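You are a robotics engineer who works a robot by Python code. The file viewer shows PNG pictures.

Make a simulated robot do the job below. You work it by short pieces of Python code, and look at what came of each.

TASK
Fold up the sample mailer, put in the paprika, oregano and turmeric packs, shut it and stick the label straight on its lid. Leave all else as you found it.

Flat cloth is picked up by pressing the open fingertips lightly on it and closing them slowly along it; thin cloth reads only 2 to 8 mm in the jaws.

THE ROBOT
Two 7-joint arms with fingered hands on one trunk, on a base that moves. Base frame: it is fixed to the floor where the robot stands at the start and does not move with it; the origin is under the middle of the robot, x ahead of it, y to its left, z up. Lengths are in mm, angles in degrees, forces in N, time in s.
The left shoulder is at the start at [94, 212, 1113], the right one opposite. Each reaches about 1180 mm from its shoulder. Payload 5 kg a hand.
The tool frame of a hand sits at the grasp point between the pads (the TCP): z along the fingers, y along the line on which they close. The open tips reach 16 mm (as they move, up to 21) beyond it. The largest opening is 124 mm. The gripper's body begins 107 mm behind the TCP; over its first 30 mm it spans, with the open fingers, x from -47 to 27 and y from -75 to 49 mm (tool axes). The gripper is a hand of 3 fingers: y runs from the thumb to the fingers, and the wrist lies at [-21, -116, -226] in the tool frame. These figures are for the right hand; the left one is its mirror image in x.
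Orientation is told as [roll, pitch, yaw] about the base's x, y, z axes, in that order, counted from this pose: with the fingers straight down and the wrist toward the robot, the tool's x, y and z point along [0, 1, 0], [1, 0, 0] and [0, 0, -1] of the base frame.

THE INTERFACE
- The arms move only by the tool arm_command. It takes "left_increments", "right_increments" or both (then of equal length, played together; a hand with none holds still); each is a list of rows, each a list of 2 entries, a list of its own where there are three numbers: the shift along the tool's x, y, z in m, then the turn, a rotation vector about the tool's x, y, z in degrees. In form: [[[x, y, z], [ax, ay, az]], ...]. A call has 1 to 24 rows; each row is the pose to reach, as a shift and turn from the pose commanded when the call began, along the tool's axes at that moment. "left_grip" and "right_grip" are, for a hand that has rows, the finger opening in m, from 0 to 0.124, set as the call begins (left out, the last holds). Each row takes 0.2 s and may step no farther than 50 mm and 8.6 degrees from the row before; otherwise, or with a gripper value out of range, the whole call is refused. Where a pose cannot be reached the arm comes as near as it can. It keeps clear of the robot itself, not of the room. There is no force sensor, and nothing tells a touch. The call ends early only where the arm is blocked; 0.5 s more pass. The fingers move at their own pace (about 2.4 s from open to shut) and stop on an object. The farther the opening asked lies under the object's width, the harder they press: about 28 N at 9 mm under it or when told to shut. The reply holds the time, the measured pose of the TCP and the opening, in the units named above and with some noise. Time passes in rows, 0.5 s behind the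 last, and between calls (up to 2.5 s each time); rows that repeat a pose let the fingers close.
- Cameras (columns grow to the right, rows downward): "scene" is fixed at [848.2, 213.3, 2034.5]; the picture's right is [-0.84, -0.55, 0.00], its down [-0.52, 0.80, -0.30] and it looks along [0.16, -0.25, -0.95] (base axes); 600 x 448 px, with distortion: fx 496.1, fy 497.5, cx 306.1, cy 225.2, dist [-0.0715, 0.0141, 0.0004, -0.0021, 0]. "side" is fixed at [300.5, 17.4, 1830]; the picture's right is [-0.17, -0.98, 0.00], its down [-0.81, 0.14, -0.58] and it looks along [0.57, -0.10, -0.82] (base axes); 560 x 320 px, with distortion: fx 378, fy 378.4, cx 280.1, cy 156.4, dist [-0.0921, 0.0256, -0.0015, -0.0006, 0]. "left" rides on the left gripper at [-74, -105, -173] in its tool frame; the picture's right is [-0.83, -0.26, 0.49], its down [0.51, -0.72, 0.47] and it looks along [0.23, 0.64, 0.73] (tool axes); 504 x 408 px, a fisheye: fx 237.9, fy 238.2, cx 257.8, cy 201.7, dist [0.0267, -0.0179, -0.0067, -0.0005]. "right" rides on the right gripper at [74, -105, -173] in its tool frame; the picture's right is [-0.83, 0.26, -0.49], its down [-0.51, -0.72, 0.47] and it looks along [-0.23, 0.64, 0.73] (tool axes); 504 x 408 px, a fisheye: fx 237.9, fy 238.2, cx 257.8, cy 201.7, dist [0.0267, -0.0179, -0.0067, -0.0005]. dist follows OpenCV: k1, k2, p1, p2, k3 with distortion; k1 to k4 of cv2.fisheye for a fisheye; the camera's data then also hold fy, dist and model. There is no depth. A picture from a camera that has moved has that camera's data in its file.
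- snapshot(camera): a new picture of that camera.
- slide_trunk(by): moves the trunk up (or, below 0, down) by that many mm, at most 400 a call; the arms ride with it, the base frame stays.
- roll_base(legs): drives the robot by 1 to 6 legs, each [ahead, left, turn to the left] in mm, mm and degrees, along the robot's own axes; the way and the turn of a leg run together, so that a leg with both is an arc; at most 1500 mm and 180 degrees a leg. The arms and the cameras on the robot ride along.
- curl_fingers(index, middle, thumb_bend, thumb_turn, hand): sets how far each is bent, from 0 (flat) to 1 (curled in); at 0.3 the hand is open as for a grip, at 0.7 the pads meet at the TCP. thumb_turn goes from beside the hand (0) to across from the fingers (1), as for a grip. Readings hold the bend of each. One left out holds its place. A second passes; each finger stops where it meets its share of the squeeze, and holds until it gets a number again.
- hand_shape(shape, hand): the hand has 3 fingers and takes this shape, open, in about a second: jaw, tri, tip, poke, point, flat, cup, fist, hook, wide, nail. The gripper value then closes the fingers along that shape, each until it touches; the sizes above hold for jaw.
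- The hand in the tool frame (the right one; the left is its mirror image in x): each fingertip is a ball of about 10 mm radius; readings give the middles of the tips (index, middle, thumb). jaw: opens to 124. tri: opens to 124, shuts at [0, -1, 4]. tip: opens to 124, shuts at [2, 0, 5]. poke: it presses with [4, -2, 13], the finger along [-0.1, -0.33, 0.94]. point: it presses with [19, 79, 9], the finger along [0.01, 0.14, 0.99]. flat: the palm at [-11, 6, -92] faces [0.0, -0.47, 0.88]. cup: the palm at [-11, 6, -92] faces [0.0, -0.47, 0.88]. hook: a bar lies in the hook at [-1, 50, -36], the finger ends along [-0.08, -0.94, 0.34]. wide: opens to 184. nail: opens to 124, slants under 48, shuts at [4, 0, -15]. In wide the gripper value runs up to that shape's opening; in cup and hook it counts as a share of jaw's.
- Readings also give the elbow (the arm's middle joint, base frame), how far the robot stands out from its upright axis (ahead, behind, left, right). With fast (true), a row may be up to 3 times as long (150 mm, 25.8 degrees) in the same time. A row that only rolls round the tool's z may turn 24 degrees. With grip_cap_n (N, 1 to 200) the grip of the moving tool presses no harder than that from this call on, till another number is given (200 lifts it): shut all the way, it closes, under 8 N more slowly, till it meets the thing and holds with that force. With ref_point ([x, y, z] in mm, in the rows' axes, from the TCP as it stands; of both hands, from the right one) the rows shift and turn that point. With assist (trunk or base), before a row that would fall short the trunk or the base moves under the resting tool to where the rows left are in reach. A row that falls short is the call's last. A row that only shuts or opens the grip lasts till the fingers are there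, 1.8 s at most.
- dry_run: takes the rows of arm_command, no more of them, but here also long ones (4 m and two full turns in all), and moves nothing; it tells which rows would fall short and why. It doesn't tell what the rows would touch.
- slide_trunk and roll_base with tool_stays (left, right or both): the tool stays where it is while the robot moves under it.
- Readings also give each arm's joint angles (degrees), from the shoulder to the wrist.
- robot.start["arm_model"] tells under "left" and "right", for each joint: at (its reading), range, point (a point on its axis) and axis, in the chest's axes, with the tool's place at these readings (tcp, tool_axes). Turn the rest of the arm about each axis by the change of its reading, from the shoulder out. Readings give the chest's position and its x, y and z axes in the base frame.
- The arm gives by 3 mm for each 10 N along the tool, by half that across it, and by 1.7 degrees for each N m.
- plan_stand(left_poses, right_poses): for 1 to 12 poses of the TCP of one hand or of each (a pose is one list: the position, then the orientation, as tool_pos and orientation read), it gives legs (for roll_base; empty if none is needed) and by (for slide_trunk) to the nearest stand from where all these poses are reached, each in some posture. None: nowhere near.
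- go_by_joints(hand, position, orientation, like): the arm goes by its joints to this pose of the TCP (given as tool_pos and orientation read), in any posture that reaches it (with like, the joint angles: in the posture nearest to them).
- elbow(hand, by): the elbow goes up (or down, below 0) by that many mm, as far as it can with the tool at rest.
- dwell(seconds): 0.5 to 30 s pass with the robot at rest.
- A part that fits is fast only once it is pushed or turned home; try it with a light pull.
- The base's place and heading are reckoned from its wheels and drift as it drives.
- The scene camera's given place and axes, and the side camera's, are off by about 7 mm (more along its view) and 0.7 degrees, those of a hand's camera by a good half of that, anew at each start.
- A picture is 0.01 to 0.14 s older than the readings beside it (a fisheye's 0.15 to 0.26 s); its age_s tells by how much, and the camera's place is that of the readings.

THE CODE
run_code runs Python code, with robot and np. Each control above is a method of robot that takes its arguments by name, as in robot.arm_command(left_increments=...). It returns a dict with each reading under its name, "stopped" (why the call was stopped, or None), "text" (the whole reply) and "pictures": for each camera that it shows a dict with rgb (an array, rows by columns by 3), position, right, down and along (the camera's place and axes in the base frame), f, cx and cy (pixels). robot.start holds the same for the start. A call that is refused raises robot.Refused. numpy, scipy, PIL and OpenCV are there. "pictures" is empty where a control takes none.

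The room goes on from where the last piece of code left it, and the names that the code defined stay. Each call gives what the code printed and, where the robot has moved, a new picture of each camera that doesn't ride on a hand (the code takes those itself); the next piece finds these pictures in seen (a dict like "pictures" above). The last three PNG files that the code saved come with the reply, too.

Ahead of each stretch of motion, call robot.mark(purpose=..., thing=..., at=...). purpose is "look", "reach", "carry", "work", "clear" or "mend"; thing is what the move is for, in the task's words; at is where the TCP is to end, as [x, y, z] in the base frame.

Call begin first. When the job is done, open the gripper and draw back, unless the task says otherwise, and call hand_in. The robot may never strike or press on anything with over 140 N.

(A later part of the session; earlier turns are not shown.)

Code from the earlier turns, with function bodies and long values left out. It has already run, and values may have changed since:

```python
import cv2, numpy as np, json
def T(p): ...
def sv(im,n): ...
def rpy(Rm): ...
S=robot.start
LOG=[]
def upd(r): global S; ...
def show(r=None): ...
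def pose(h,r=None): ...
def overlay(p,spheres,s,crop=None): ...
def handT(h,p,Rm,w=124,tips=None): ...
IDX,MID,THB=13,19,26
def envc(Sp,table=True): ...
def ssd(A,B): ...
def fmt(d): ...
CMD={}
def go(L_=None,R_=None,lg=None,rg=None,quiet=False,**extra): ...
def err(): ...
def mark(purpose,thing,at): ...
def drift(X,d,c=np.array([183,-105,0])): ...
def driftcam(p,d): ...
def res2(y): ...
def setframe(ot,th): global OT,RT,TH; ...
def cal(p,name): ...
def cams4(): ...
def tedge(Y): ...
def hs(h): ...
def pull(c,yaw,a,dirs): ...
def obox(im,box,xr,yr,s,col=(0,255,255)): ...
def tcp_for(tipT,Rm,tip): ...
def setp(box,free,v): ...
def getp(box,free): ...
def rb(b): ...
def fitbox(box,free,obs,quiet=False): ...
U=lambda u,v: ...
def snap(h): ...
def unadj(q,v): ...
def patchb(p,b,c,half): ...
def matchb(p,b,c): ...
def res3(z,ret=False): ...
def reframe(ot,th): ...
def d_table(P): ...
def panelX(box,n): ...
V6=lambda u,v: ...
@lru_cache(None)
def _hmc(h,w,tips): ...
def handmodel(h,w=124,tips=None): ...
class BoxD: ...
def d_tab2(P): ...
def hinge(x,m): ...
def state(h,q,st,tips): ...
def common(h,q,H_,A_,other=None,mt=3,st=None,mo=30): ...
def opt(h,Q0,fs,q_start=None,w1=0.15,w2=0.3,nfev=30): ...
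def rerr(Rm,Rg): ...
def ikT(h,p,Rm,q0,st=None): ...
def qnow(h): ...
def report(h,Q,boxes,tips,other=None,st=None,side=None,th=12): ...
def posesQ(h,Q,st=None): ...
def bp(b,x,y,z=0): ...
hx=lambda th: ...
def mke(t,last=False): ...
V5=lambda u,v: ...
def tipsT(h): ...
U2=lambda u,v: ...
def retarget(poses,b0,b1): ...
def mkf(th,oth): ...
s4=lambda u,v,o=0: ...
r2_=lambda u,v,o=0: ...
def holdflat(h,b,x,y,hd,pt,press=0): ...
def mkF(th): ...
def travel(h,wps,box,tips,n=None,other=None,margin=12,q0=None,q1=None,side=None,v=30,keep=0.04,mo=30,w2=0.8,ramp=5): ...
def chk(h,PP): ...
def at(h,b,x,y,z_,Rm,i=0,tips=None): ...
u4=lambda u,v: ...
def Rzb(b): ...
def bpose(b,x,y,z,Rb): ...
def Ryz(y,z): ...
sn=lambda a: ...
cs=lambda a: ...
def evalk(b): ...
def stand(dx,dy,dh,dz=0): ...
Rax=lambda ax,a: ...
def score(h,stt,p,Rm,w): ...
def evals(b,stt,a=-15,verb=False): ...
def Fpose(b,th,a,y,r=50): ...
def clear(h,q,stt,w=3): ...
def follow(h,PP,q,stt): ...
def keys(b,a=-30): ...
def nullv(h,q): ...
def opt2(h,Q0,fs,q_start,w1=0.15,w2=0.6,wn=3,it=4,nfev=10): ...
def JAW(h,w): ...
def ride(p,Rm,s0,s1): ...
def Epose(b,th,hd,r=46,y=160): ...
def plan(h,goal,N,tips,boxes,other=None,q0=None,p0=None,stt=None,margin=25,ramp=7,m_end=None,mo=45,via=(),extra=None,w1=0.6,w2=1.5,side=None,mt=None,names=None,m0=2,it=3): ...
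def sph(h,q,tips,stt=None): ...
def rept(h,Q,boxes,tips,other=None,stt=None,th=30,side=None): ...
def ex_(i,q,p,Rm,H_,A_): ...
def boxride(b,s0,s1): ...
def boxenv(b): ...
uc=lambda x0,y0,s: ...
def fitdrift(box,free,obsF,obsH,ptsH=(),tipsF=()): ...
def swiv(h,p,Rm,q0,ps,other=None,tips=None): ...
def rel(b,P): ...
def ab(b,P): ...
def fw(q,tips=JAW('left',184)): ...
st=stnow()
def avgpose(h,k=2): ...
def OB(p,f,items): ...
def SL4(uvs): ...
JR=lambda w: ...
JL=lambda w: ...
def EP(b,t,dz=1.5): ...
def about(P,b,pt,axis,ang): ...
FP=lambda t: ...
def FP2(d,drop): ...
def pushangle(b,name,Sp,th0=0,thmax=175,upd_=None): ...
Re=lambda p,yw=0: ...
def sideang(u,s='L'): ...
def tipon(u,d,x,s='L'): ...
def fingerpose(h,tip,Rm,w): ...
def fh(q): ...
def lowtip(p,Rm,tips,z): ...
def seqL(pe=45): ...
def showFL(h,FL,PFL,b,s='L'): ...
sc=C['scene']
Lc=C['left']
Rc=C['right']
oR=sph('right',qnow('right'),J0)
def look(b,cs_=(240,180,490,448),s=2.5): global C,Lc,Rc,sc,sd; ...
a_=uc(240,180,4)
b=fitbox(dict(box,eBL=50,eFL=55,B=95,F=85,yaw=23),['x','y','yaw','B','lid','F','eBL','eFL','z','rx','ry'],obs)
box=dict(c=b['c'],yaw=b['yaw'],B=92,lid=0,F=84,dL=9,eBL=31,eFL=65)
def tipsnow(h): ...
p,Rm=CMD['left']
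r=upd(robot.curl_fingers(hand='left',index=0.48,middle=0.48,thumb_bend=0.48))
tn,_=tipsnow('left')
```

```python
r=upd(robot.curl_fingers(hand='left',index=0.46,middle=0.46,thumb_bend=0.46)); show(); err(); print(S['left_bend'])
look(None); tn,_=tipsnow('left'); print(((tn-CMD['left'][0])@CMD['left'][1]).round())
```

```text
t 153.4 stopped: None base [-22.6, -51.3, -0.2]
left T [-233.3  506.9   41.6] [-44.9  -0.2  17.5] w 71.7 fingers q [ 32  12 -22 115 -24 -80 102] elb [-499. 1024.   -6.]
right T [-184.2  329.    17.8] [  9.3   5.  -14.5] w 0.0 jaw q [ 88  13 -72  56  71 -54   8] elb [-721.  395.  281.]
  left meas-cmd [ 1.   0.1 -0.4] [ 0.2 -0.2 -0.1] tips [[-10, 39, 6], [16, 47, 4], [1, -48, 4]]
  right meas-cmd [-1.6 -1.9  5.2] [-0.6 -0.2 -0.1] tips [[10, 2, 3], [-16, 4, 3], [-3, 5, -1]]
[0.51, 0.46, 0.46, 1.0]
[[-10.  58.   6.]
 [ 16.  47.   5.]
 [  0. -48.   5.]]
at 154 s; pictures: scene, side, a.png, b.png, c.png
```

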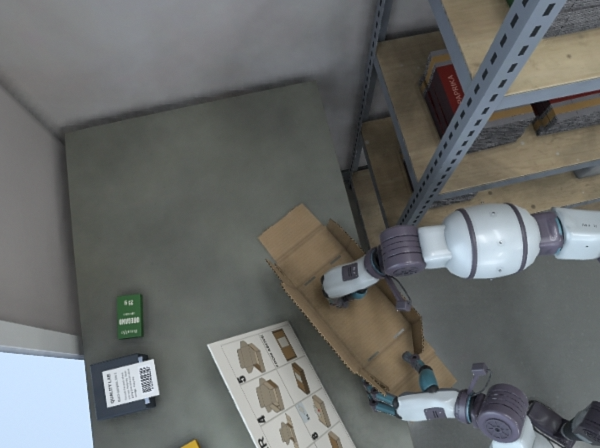

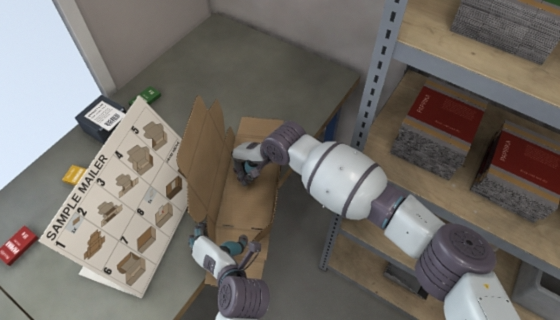

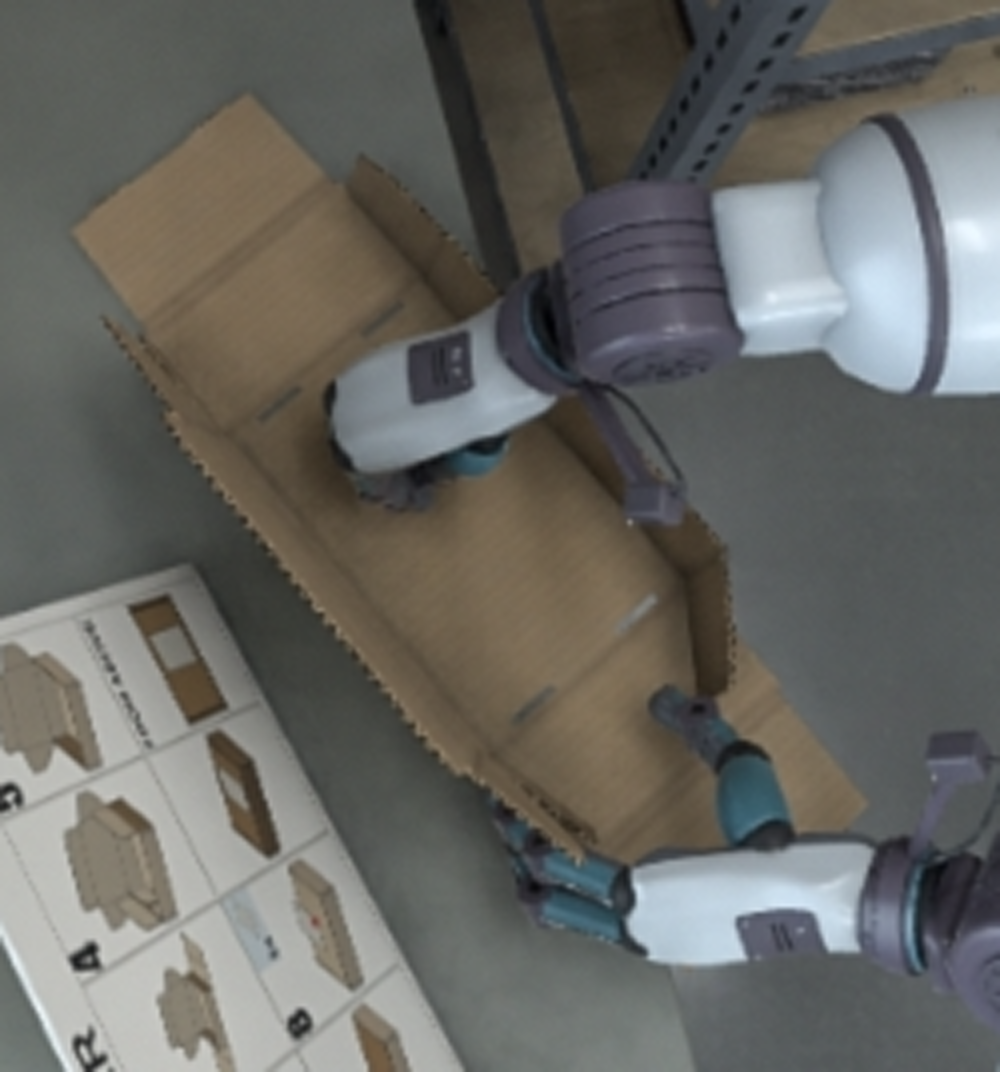

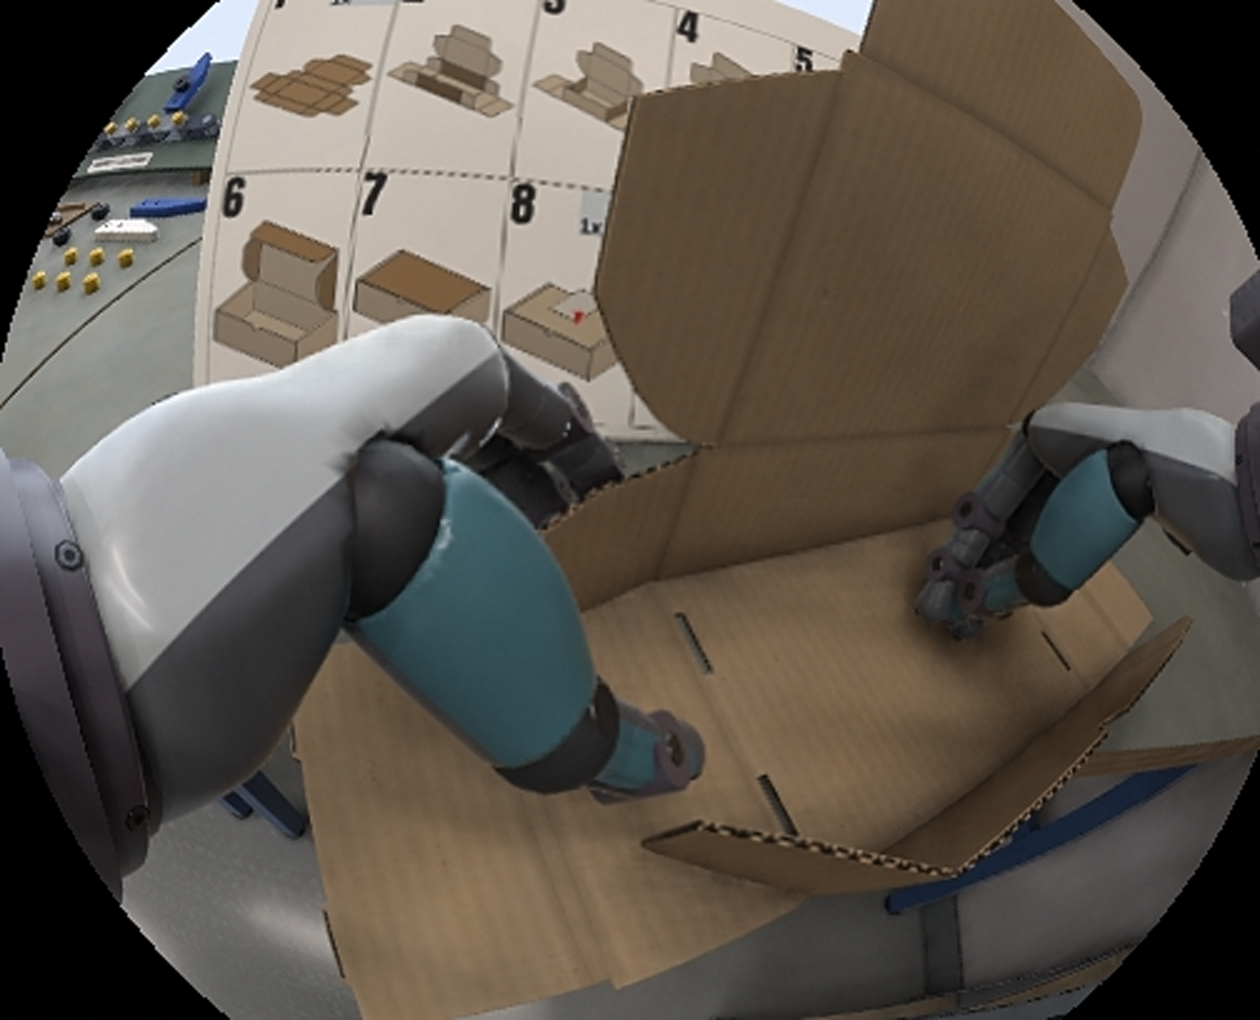

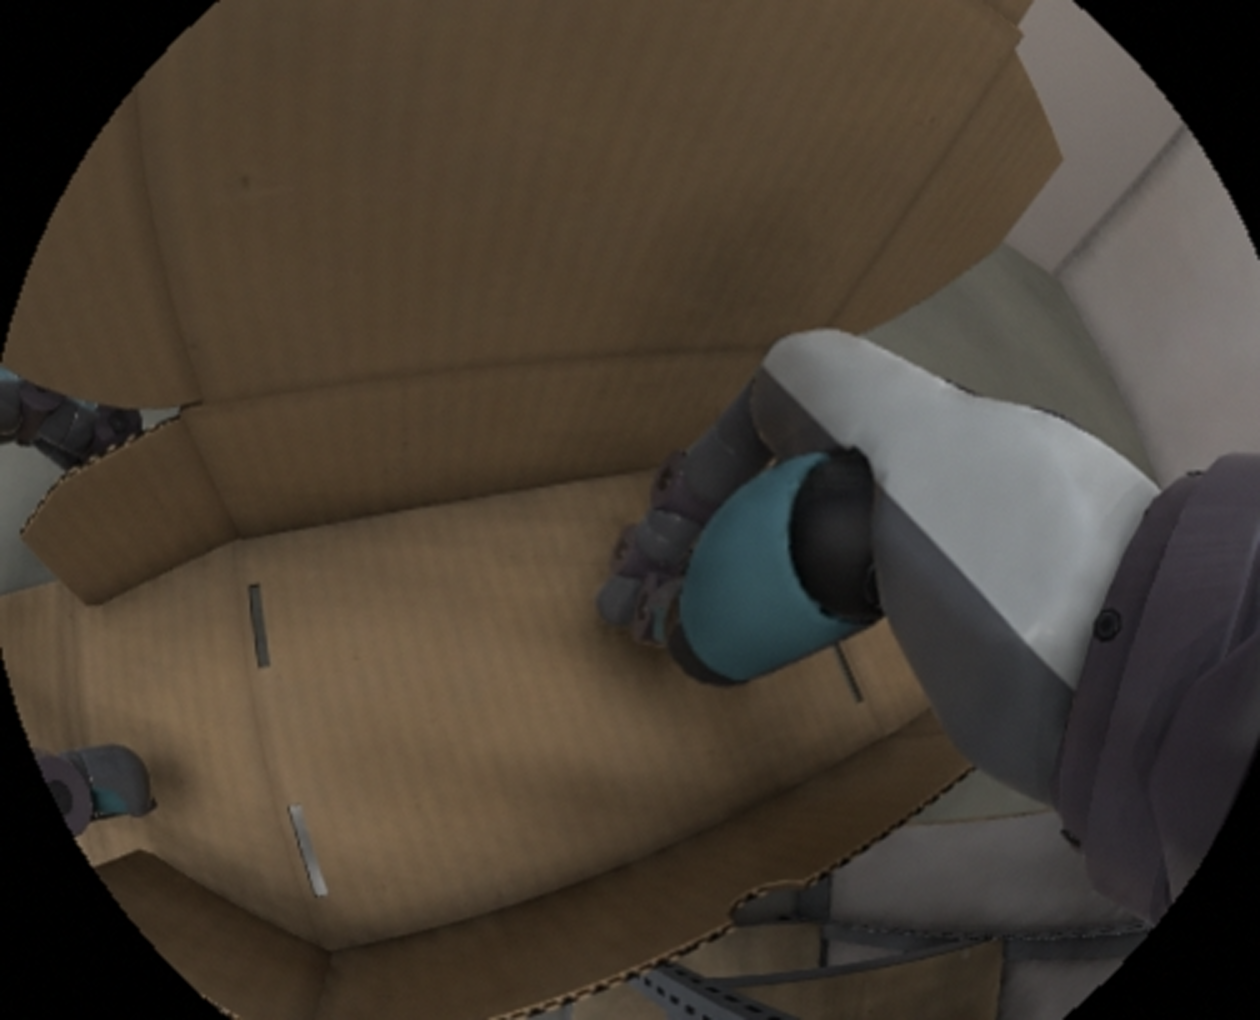

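```python
obs=OB(Lc,U,SL4([(694,643),None,None,(1056,650)])+[('SL',(-77,197),(617,988)),('eFL',(-135,190),(699,822)),('eFL',(-80,190),(644,845)),('F',(-154,118),(958,873)),('B',(154,118),(697,448)),('dL',(272,178),(633,98)),('lid',(302,110),(846,52)),('lid',(302,-110),(1110,212)),('eFR',(-135,-190),(1190,618)),('IR',(-71,-280),(1152,619))])
obs+=OB(Rc,U,SL4([(259,626),(308,851),None,(849,673)])+[('eBL',(135,190),(22,530)),('eBL',(80,190),(90,604)),('B',(154,118),(182,406)),('eFL',(-80,190),(143,851)),('lid',(302,-110),(1022,35)),('dR',(272,-178),(1062,157))])
obs+=OB(sc,a_,SL4([(534,705),(636,612),(280,403),(382,318)])+[('IR',(-71,-280),(249,94)),('IR',(71,-280),(73,233)),('eFR',(-135,-190),(361,155)),('IL',(-71,280),(868,803))])
b=fitbox(dict(box,eBL=20,eFL=28,B=86,F=83,yaw=24),['x','y','yaw','B','lid','F','eBL','eFL','z','dL'],obs)
box=dict(b,z=1.5); TL=(tn-CMD['left'][0])@CMD['left'][1]
print(rel(box,CMD['left'])[0].round(1),rpy(rel(box,CMD['left'])[1]).round(1),((tn-[*box['c'],0])@Rzb(box)).round())
rows=[(32,166,39,-5),(27,174,35,-3),(17,177,33,0),(6,174,33,0),(-4,166,33,0),(-12,155,33,0),(-16,143,34,0),(-16,131,35,0),(-13,120,36,0),(-9,111,38,0),(-6,106,39,0)]
for x,y,z,yw in rows:
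    H_=handT('left',*bpose(box,x,y,z,Re(45,yw)),tips=TL); a=pushangle(box,'eBL',H_[8:20],upd_=lambda t:dict(B=75+10*cs(t)))
    bb=dict(box,eBL=a[0],B=75+10*cs(a[0])); D=BoxD(bb,['eFL','F','B','dL','SL']).d(H_)
    print((x,y,z),a,D.min(1).round(),D.argmin(1),round(ssd(H_,oR)))
```

```text
{'c': (-201.7, 347.8), 'yaw': 24.9, 'B': 85.0, 'lid': 1.3, 'F': 81.5, 'dL': 8.5, 'eBL': 13.4, 'eFL': 37.6, 'z': -1.1} res [[-1.2, 0.3], [-0.7, 0.2], [1.5, -1.4], [0.4, 1.0], [-2.6, -0.8], [1.3, -1.4], [0.6, -1.6], [0.2, -2.4], [0.9, -0.1], [0.4, 1.3], [-2.3, -0.4], [-0.5, 0.1], [-0.6, 1.0], [-1.2, -0.6], [-3.8, -0.0], [0.3, -0.3], [-0.1, 0.4], [-0.1, 0.6], [0.1, -0.6], [-6.6, 1.0], [-5.5, 0.3], [0.4, -0.6], [0.7, -0.1], [0.6, -0.7], [0.6, -0.3], [0.8, -0.7], [0.6, -1.0], [0.8, -0.4], [0.4, -0.9]]
[ 37.3 158.   42. ] [-45.    0.   -7.2] [[ 94. 139.  45.]
 [ 85. 160.  27.]
 [-10. 160.  38.]]
(32, 166, 39) (np.float64(11.0), 11, array([ 99., 168., -11.])) [ 8. 70. 22. 30. 12.] [25 26 13  9 19] 120
(27, 174, 35) (np.float64(14.0), 11, array([ 94., 178., -11.])) [ 4. 70. 31. 38.  8.] [26 26 13  9 19] 118
(17, 177, 33) (np.float64(21.0), 11, array([ 91., 185., -10.])) [-6. 63. 37. 42.  6.] [26 26 13 10 19] 107
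(6, 174, 33) (np.float64(33.0), 5, array([109., 164., -10.])) [-9. 54. 36. 40.  6.] [26 26 13 10 19] 98
(-4, 166, 33) (np.float64(51.0), 5, array([107., 162., -11.])) [-6. 42. 34. 37.  6.] [26 26 13 10 19] 85
(-12, 155, 33) (np.float64(70.0), 5, array([104., 161., -11.])) [-6. 28. 33. 37.  6.] [26 26 13 10 19] 72
(-16, 143, 34) (np.float64(87.0), 5, array([102., 160., -10.])) [-11.  16.  33.  36.   7.] [26 26 13 10 19] 60
(-16, 131, 35) (np.float64(103.0), 5, array([101., 160., -10.])) [-13.   8.  32.  35.   8.] [25 26 13 10 19] 51
(-13, 120, 36) (np.float64(118.0), 5, array([101., 160., -10.])) [-11.   9.  30.  33.   9.] [24 25 12 10 19] 46
(-9, 111, 38) (np.float64(130.0), 5, array([103., 160., -10.])) [-12.  10.  28.  30.  11.] [22 25 11 10 19] 43
(-6, 106, 39) (np.float64(137.0), 5, array([105., 161., -10.])) [-9. 13. 27. 28. 13.] [22 25 13 10 19] 42
at 154 s; pictures: none, as the robot has not moved
```

```python
def tippose(b,tip,xyz,Rb): return ab(b,(np.array(xyz,float)-Rb@np.array(tip),Rb))
rowsB=[(92,146,42,-12),(88,156,38,-18),(80,162,36,-22),(69,163,36,-25),(57,158,36,-28),(47,149,36,-31),(41,137,36,-33),(39,125,37,-34),(41,114,38,-35),(45,106,40,-36),(48,102,41,-36)]
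PB=[tippose(box,TL[0],r_[:3],Re(45,r_[3])) for r_ in rowsB]
Q,e=follow('left',PB,qnow('left'),st); print(e,chk('left',PB),Q[-1].round())
def earsim(h,PP,tips,b,e1,e2,Q=None,oth=None):
    for i,P_ in enumerate(PP):
        H_=handT(h,*P_,tips=tips); out=[]
        for n,wall,w0 in((e1,e1[1],75 if e1[1]=='B' else 82),):
            a=pushangle(b,n,H_[8:27] if 0 else H_[e2],upd_=lambda t:{wall:w0+10*cs(t)}); bb=dict(b); bb[n]=a[0]; bb[wall]=w0+10*cs(a[0])
        s=e1[2]; names=['e'+('F' if e1[1]=='B' else 'B')+s,'F','B','d'+s,'S'+s,'lid']; bd=BoxD(bb,names); D=bd.d(H_)
        tp=((H_[[IDX,MID,THB],:3]-[*b['c'],0])@Rzb(b)).round().astype(int).tolist()
        print(i,tp,int(a[0]),a[1],a[2],' '.join(f'{n}:{D[j].min():.0f}#{D[j].argmin()}' for j,n in enumerate(names) if D[j].min()<30),fmt({k:v for k,v in envc(H_ if Q is None else sph(h,Q[i],tips),False).items() if v<60}),'' if oth is None else round(ssd(H_ if Q is None else sph(h,Q[i],tips),oth)))
earsim('left',PB,TL,box,'eBL',slice(8,20),Q,oR)
```

```text
0.22407633295844048 (16, np.float64(6.0)) [ 34.  24. -23. 114.   6. -64.  86.]
0 [[92, 146, 42], [85, 167, 24], [-10, 176, 35]] 5 11 [ 99. 166. -11.] eFL:16#26 B:20#13 SL:13#19  142
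1 [[88, 156, 38], [84, 178, 20], [-10, 197, 31]] 5 11 [ 95. 177. -10.] eFL:23#26 B:28#13 SL:9#19  167
2 [[80, 162, 36], [77, 184, 18], [-15, 209, 29]] 14 5 [111. 161. -11.] eFL:29#26 SL:6#19  171
3 [[69, 163, 36], [67, 185, 18], [-23, 215, 29]] 27 5 [110. 163. -10.] SL:6#19  167
4 [[57, 158, 36], [56, 180, 18], [-32, 215, 29]] 44 5 [108. 163. -10.] eFL:29#26 dL:30#10 SL:6#19  158
5 [[47, 149, 36], [48, 171, 18], [-39, 211, 29]] 62 5 [105. 163. -10.] eFL:25#26 dL:25#10 SL:6#19  146
6 [[41, 137, 36], [42, 159, 18], [-43, 202, 29]] 80 5 [102. 163. -11.] eFL:17#26 dL:22#10 SL:6#19  133
7 [[39, 125, 37], [41, 147, 19], [-44, 191, 30]] 95 5 [100. 163. -10.] eFL:7#26 B:25#10 dL:20#10 SL:7#19  121
8 [[41, 114, 38], [43, 136, 20], [-41, 181, 31]] 110 5 [100. 162. -11.] eFL:-3#26 B:19#10 dL:19#10 SL:8#19 lid:26#10  111
9 [[45, 106, 40], [48, 128, 22], [-36, 175, 33]] 121 5 [102. 161. -11.] eFL:-10#26 B:14#10 dL:15#5 SL:10#19 lid:19#10  105
10 [[48, 102, 41], [51, 124, 23], [-33, 171, 34]] 127 5 [103. 160. -11.] eFL:-5#26 B:10#16 dL:11#5 SL:11#19 lid:16#10  103
at 154 s; pictures: none, as the robot has not moved
```

```python
yw=[-12,-18,-22,-25,-28,-29,-29,-28,-27,-27,-27]
PB=[tippose(box,TL[0],r_[:3],Re(45,y_)) for r_,y_ in zip(rowsB,yw)]
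Q,e=follow('left',PB,qnow('left'),st); earsim('left',PB[5:],TL,box,'eBL',slice(8,20),Q[5:],oR)
mark('work','near back ear of the sample mailer',PB[-1][0])
go(PB)
look(dict(box,eBL=127,B=69,eFL=58))
```

```text
0 [[47, 149, 36], [47, 171, 18], [-41, 208, 29]] 62 5 [105. 163. -10.] eFL:22#26 dL:26#10 SL:6#19  146
1 [[41, 137, 36], [41, 159, 18], [-47, 196, 29]] 80 5 [102. 163. -11.] eFL:13#26 dL:24#10 SL:6#19  133
2 [[39, 125, 37], [38, 147, 19], [-50, 182, 30]] 95 5 [100. 163. -10.] eFL:5#26 B:29#10 dL:23#10 SL:7#19  121
3 [[41, 114, 38], [40, 136, 20], [-49, 169, 31]] 110 5 [100. 162. -11.] eFL:-4#26 B:24#10 dL:22#10 SL:8#19  111
4 [[45, 106, 40], [44, 128, 22], [-45, 161, 33]] 121 5 [102. 161. -11.] eFL:-12#25 B:19#10 dL:19#10 SL:10#19 lid:24#10  105
5 [[48, 102, 41], [47, 124, 23], [-42, 157, 34]] 127 5 [103. 160. -11.] eFL:-11#25 B:16#10 dL:17#10 SL:11#19 lid:21#10  103
t 156.6 stopped: None base [-22.6, -51.3, -0.2]
left T [-259.2  475.2   36.3] [-44.8  -0.4  -2.1] w 85.8 fingers q [ 33  19 -23 114  -6 -69  92] elb [-453. 1052.   13.]
right T [-184.2  329.2   17.9] [  9.3   4.9 -14.5] w 0.0 jaw q [ 88  13 -72  55  71 -54   7] elb [-719.  397.  282.]
  left meas-cmd [-0.4  0.7 -1.7] [ 0.2 -0.4  0.1] tips [[-9, 52, 3], [16, 47, 4], [1, -48, 4]]
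  right meas-cmd [-1.6 -1.8  5.3] [-0.6 -0.3 -0.1] tips [[10, 2, 3], [-16, 4, 3], [-3, 5, -1]]
at 157 s; pictures: scene, side, a.png, b.png, c.png
```

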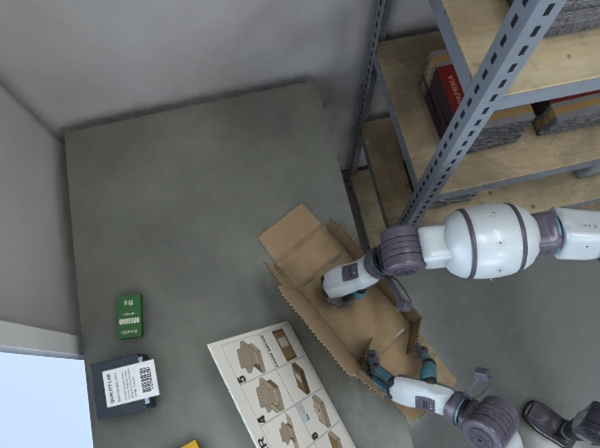

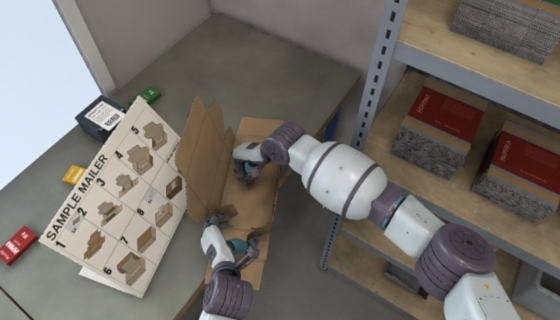

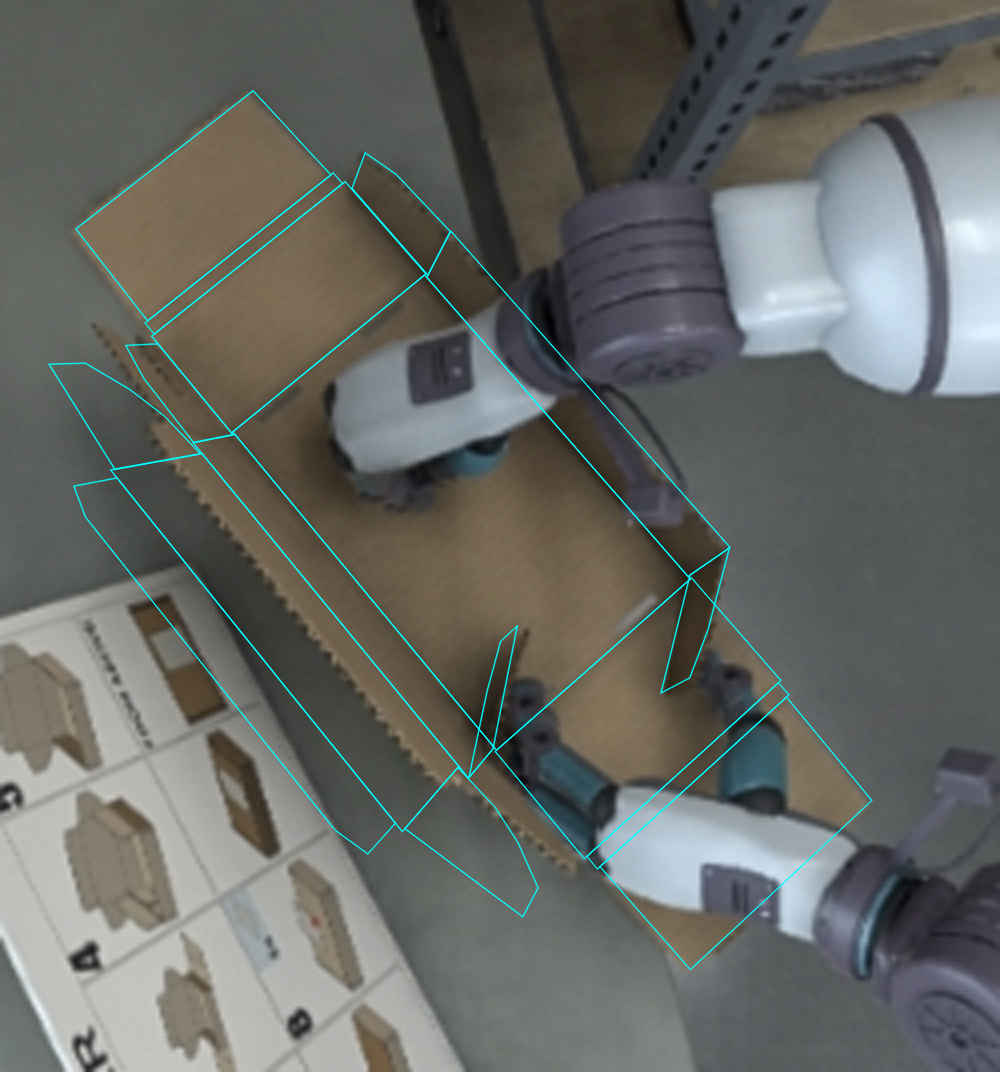

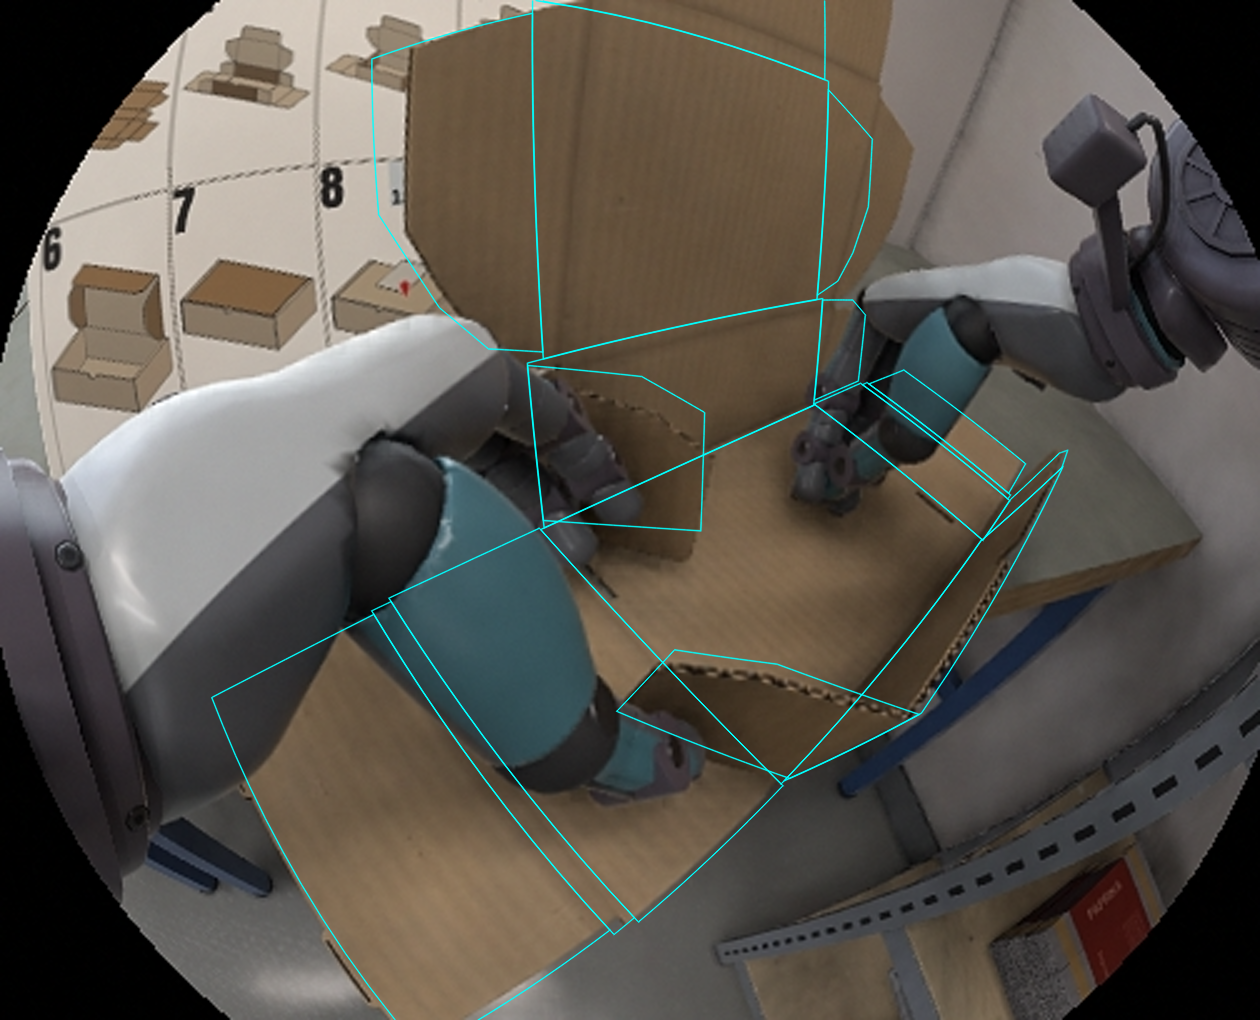

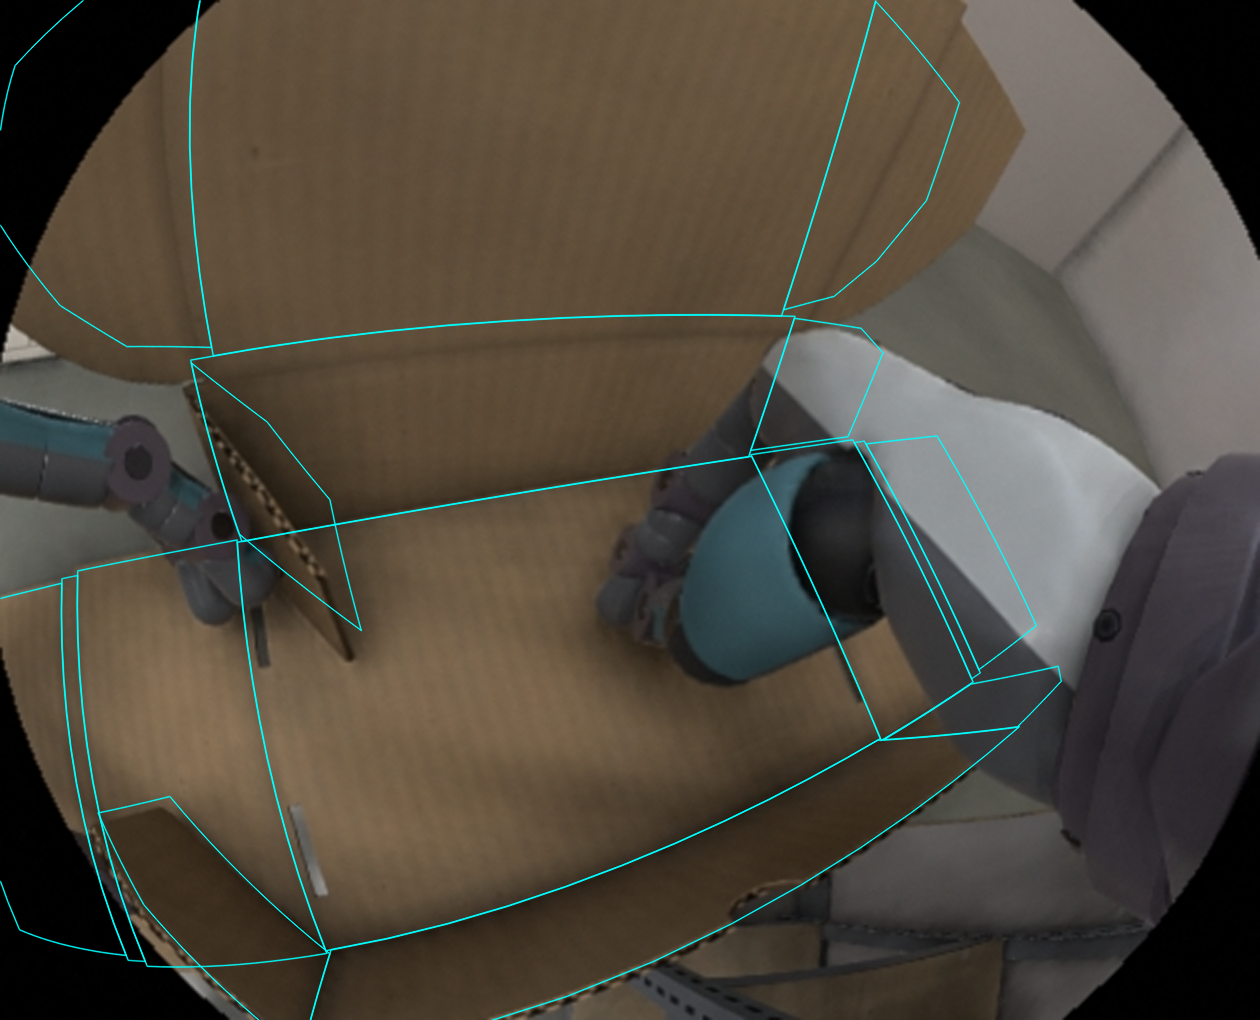

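```python
obs=OB(Rc,U,[('eBL',(80,190),(351,660)),('B',(154,118),(185,385)),('dR',(272,-178),(1025,128)),('eFL',(-80,190),(165,808))])+OB(Lc,U,[('eBL',(80,190),(692,560)),('eBL',(135,190),(703,453)),('eFL',(-135,190),(670,664)),('F',(-154,118),(912,714))])
b=fitbox(dict(box,eBL=125,B=80,eFL=55),['B','lid','eBL','eFL','F'],obs); box=dict(b)
tn,_=tipsnow('left'); TL=(tn-CMD['left'][0])@CMD['left'][1]; print(TL.round(),((tn-[*box['c'],0])@Rzb(box)).round())
rowsF=[(-43,158,33,-21),(-43,158,32,-13),(-42,156,31,-5),(-39,152,31,3),(-35,145,31,10),(-32,136,31,16),(-31,126,31,21),(-32,116,32,25),(-35,107,33,28),(-39,101,34,30)]
PF_=[tippose(box,TL[2],r_[:3],Re(45,r_[3])) for r_ in rowsF]
Q,e=follow('left',PF_,qnow('left'),st); print(e,chk('left',PF_),Q[-1].round()); earsim('left',PF_,TL,dict(box,eBL=86,B=76),'eFL',slice(20,27),Q,oR)
```

```text
{'c': (-201.7, 347.8), 'yaw': 24.9, 'B': 79.2, 'lid': 2.8, 'F': 81.6, 'dL': 8.5, 'eBL': 121.3, 'eFL': 54.0, 'z': 1.5} res [[-0.1, 0.7], [-0.9, -0.6], [-0.7, 1.8], [-1.5, -1.2], [1.8, -0.3], [6.6, -0.1], [-0.3, 0.0], [3.3, -0.8]]
[[ -9.  54.   5.]
 [ 16.  48.   5.]
 [  1. -47.   5.]] [[ 45. 105.  41.]
 [ 48. 124.  23.]
 [-42. 158.  34.]]
0.016059847405892877 (8, np.float64(8.0)) [  40.   -8.  -24.   95.  -56. -101.  124.]
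0 [[49, 115, 40], [50, 133, 22], [-43, 158, 33]] 53 6 [-106.  169.  -11.] eBL:-9#12 B:14#10 dL:9#10 SL:10#19 lid:21#10  115
1 [[54, 128, 39], [53, 147, 21], [-43, 158, 32]] 53 6 [-105.  169.  -11.] eBL:-3#13 B:21#12 dL:14#10 SL:9#19  108
2 [[59, 140, 38], [54, 158, 20], [-42, 156, 31]] 55 6 [-104.  169.  -10.] eBL:9#13 B:23#13 dL:24#10 SL:8#19  94
3 [[63, 150, 38], [56, 167, 20], [-39, 152, 31]] 61 6 [-104.  168.  -10.] eBL:20#13 B:28#13 SL:8#19  79
4 [[66, 155, 38], [57, 172, 20], [-35, 145, 31]] 71 6 [-102.  168.  -11.] eBL:25#13 SL:8#19  65
5 [[68, 157, 38], [57, 172, 20], [-32, 136, 31]] 82 6 [-100.  167.  -10.] eBL:27#13 SL:8#19  52
6 [[67, 156, 38], [55, 170, 20], [-31, 126, 31]] 94 6 [-99. 166. -11.] eBL:25#13 SL:8#19  39
7 [[63, 152, 39], [50, 166, 21], [-32, 116, 32]] 106 6 [-98. 166. -11.] eBL:22#13 F:29#23 B:30#13 SL:9#19  23
8 [[58, 148, 40], [45, 161, 22], [-35, 107, 33]] 117 6 [-98. 165. -11.] eBL:18#13 F:22#23 B:29#13 SL:10#19  6
9 [[53, 146, 41], [39, 158, 23], [-39, 101, 34]] 125 6 [-99. 164. -10.] eBL:14#13 F:17#23 SL:11#19  -7
at 157 s; pictures: scene, side
```

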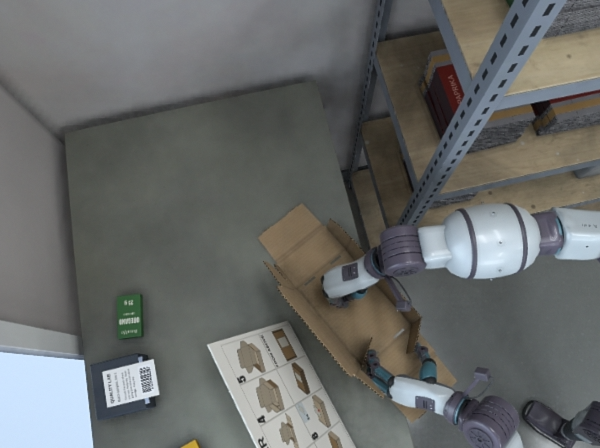

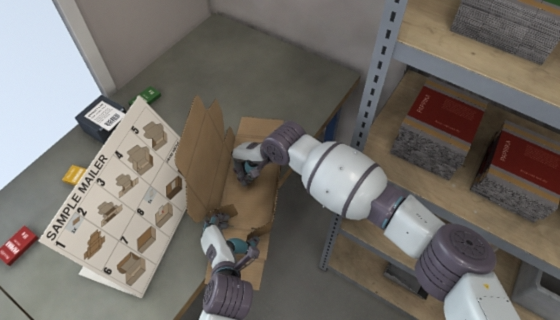

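```python
rowsF=[(-43,154,34,-27,45),(-43,157,33,-21,44),(-43,158,33,-13,42),(-42,156,33,-6,39),(-39,152,33,1,36),(-35,145,33,7,33),(-32,136,33,12,30),(-31,126,33,16,28),(-32,116,33,19,26),(-35,107,34,22,25),(-39,100,34,24,24)]
PF_=[tippose(box,TL[2],r_[:3],Re(r_[4],r_[3])) for r_ in rowsF]
Q,e=follow('left',PF_,qnow('left'),st); print(e,chk('left',PF_),Q[-1].round()); earsim('left',PF_,TL,dict(box,eBL=86,B=78),'eFL',slice(20,27),Q,oR)
```

```text
0.052693387646259075 (8, np.float64(8.2)) [ 32.  -6. -25.  97. -67. -80. 140.]
0 [[44, 101, 41], [47, 120, 23], [-43, 154, 34]] 57 6 [-107.  167.  -11.] eBL:-11#10 B:6#10 dL:7#9 SL:11#19 lid:10#10  101
1 [[49, 114, 40], [50, 132, 22], [-43, 157, 33]] 54 6 [-106.  169.  -11.] eBL:-10#12 B:12#10 dL:7#10 SL:10#19 lid:20#10  114
2 [[55, 128, 40], [52, 146, 21], [-43, 158, 33]] 53 6 [-106.  169.  -11.] eBL:-2#13 B:20#12 dL:14#10 SL:9#19  117
3 [[59, 139, 41], [54, 155, 21], [-42, 156, 33]] 55 6 [-106.  169.  -10.] eBL:8#13 B:22#13 dL:25#10 SL:9#19  112
4 [[63, 148, 41], [56, 162, 21], [-39, 152, 33]] 61 6 [-106.  168.  -10.] eBL:17#13 B:26#13 SL:8#19  106
5 [[67, 152, 41], [59, 165, 20], [-35, 145, 33]] 71 6 [-104.  168.  -11.] eBL:22#13 B:27#13 SL:8#19  99
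6 [[69, 152, 42], [60, 163, 20], [-32, 136, 33]] 82 6 [-102.  168.  -10.] eBL:22#13 B:27#13 SL:7#19  91
7 [[68, 149, 42], [59, 159, 19], [-31, 126, 33]] 94 6 [-101.  167.  -11.] eBL:19#13 B:24#13 SL:7#19  79
8 [[66, 145, 42], [56, 153, 19], [-32, 116, 33]] 106 6 [-99. 166. -11.] eBL:15#13 B:22#13 SL:7#19  69
9 [[61, 141, 43], [51, 148, 20], [-35, 107, 34]] 117 6 [-99. 165. -11.] eBL:10#13 F:25#24 B:22#13 SL:8#19  56
10 [[56, 137, 43], [46, 144, 20], [-39, 100, 34]] 126 6 [-99. 164. -10.] eBL:7#13 F:18#23 B:24#13 SL:8#19  47
at 157 s; pictures: none, as the robot has not moved
```

```python
mark('work','near front ear of the sample mailer',PF_[-1][0])
go(PF_)
look(dict(box,eBL=86,B=78,eFL=126,F=78))
```

```text
t 159.3 stopped: None base [-22.6, -51.3, -0.2]
left T [-249.2  461.1   38.1] [-66.   -0.3  48.9] w 93.6 fingers q [ 40   7 -39  97 -54 -94 148] elb [-498.  945.   10.]
right T [-183.9  329.3   17.9] [  9.3   4.9 -14.5] w 0.0 jaw q [ 88  13 -72  55  71 -54   7] elb [-722.  397.  283.]
  left meas-cmd [1.7 0.7 1.3] [ 0.2 -0.2  0.1] tips [[-8, 52, 4], [16, 47, 4], [-2, -56, 4]]
  right meas-cmd [-1.3 -1.6  5.3] [-0.6 -0.3 -0.1] tips [[10, 2, 3], [-16, 4, 3], [-3, 5, -1]]
at 159 s; pictures: scene, side, a.png, b.png, c.png
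```

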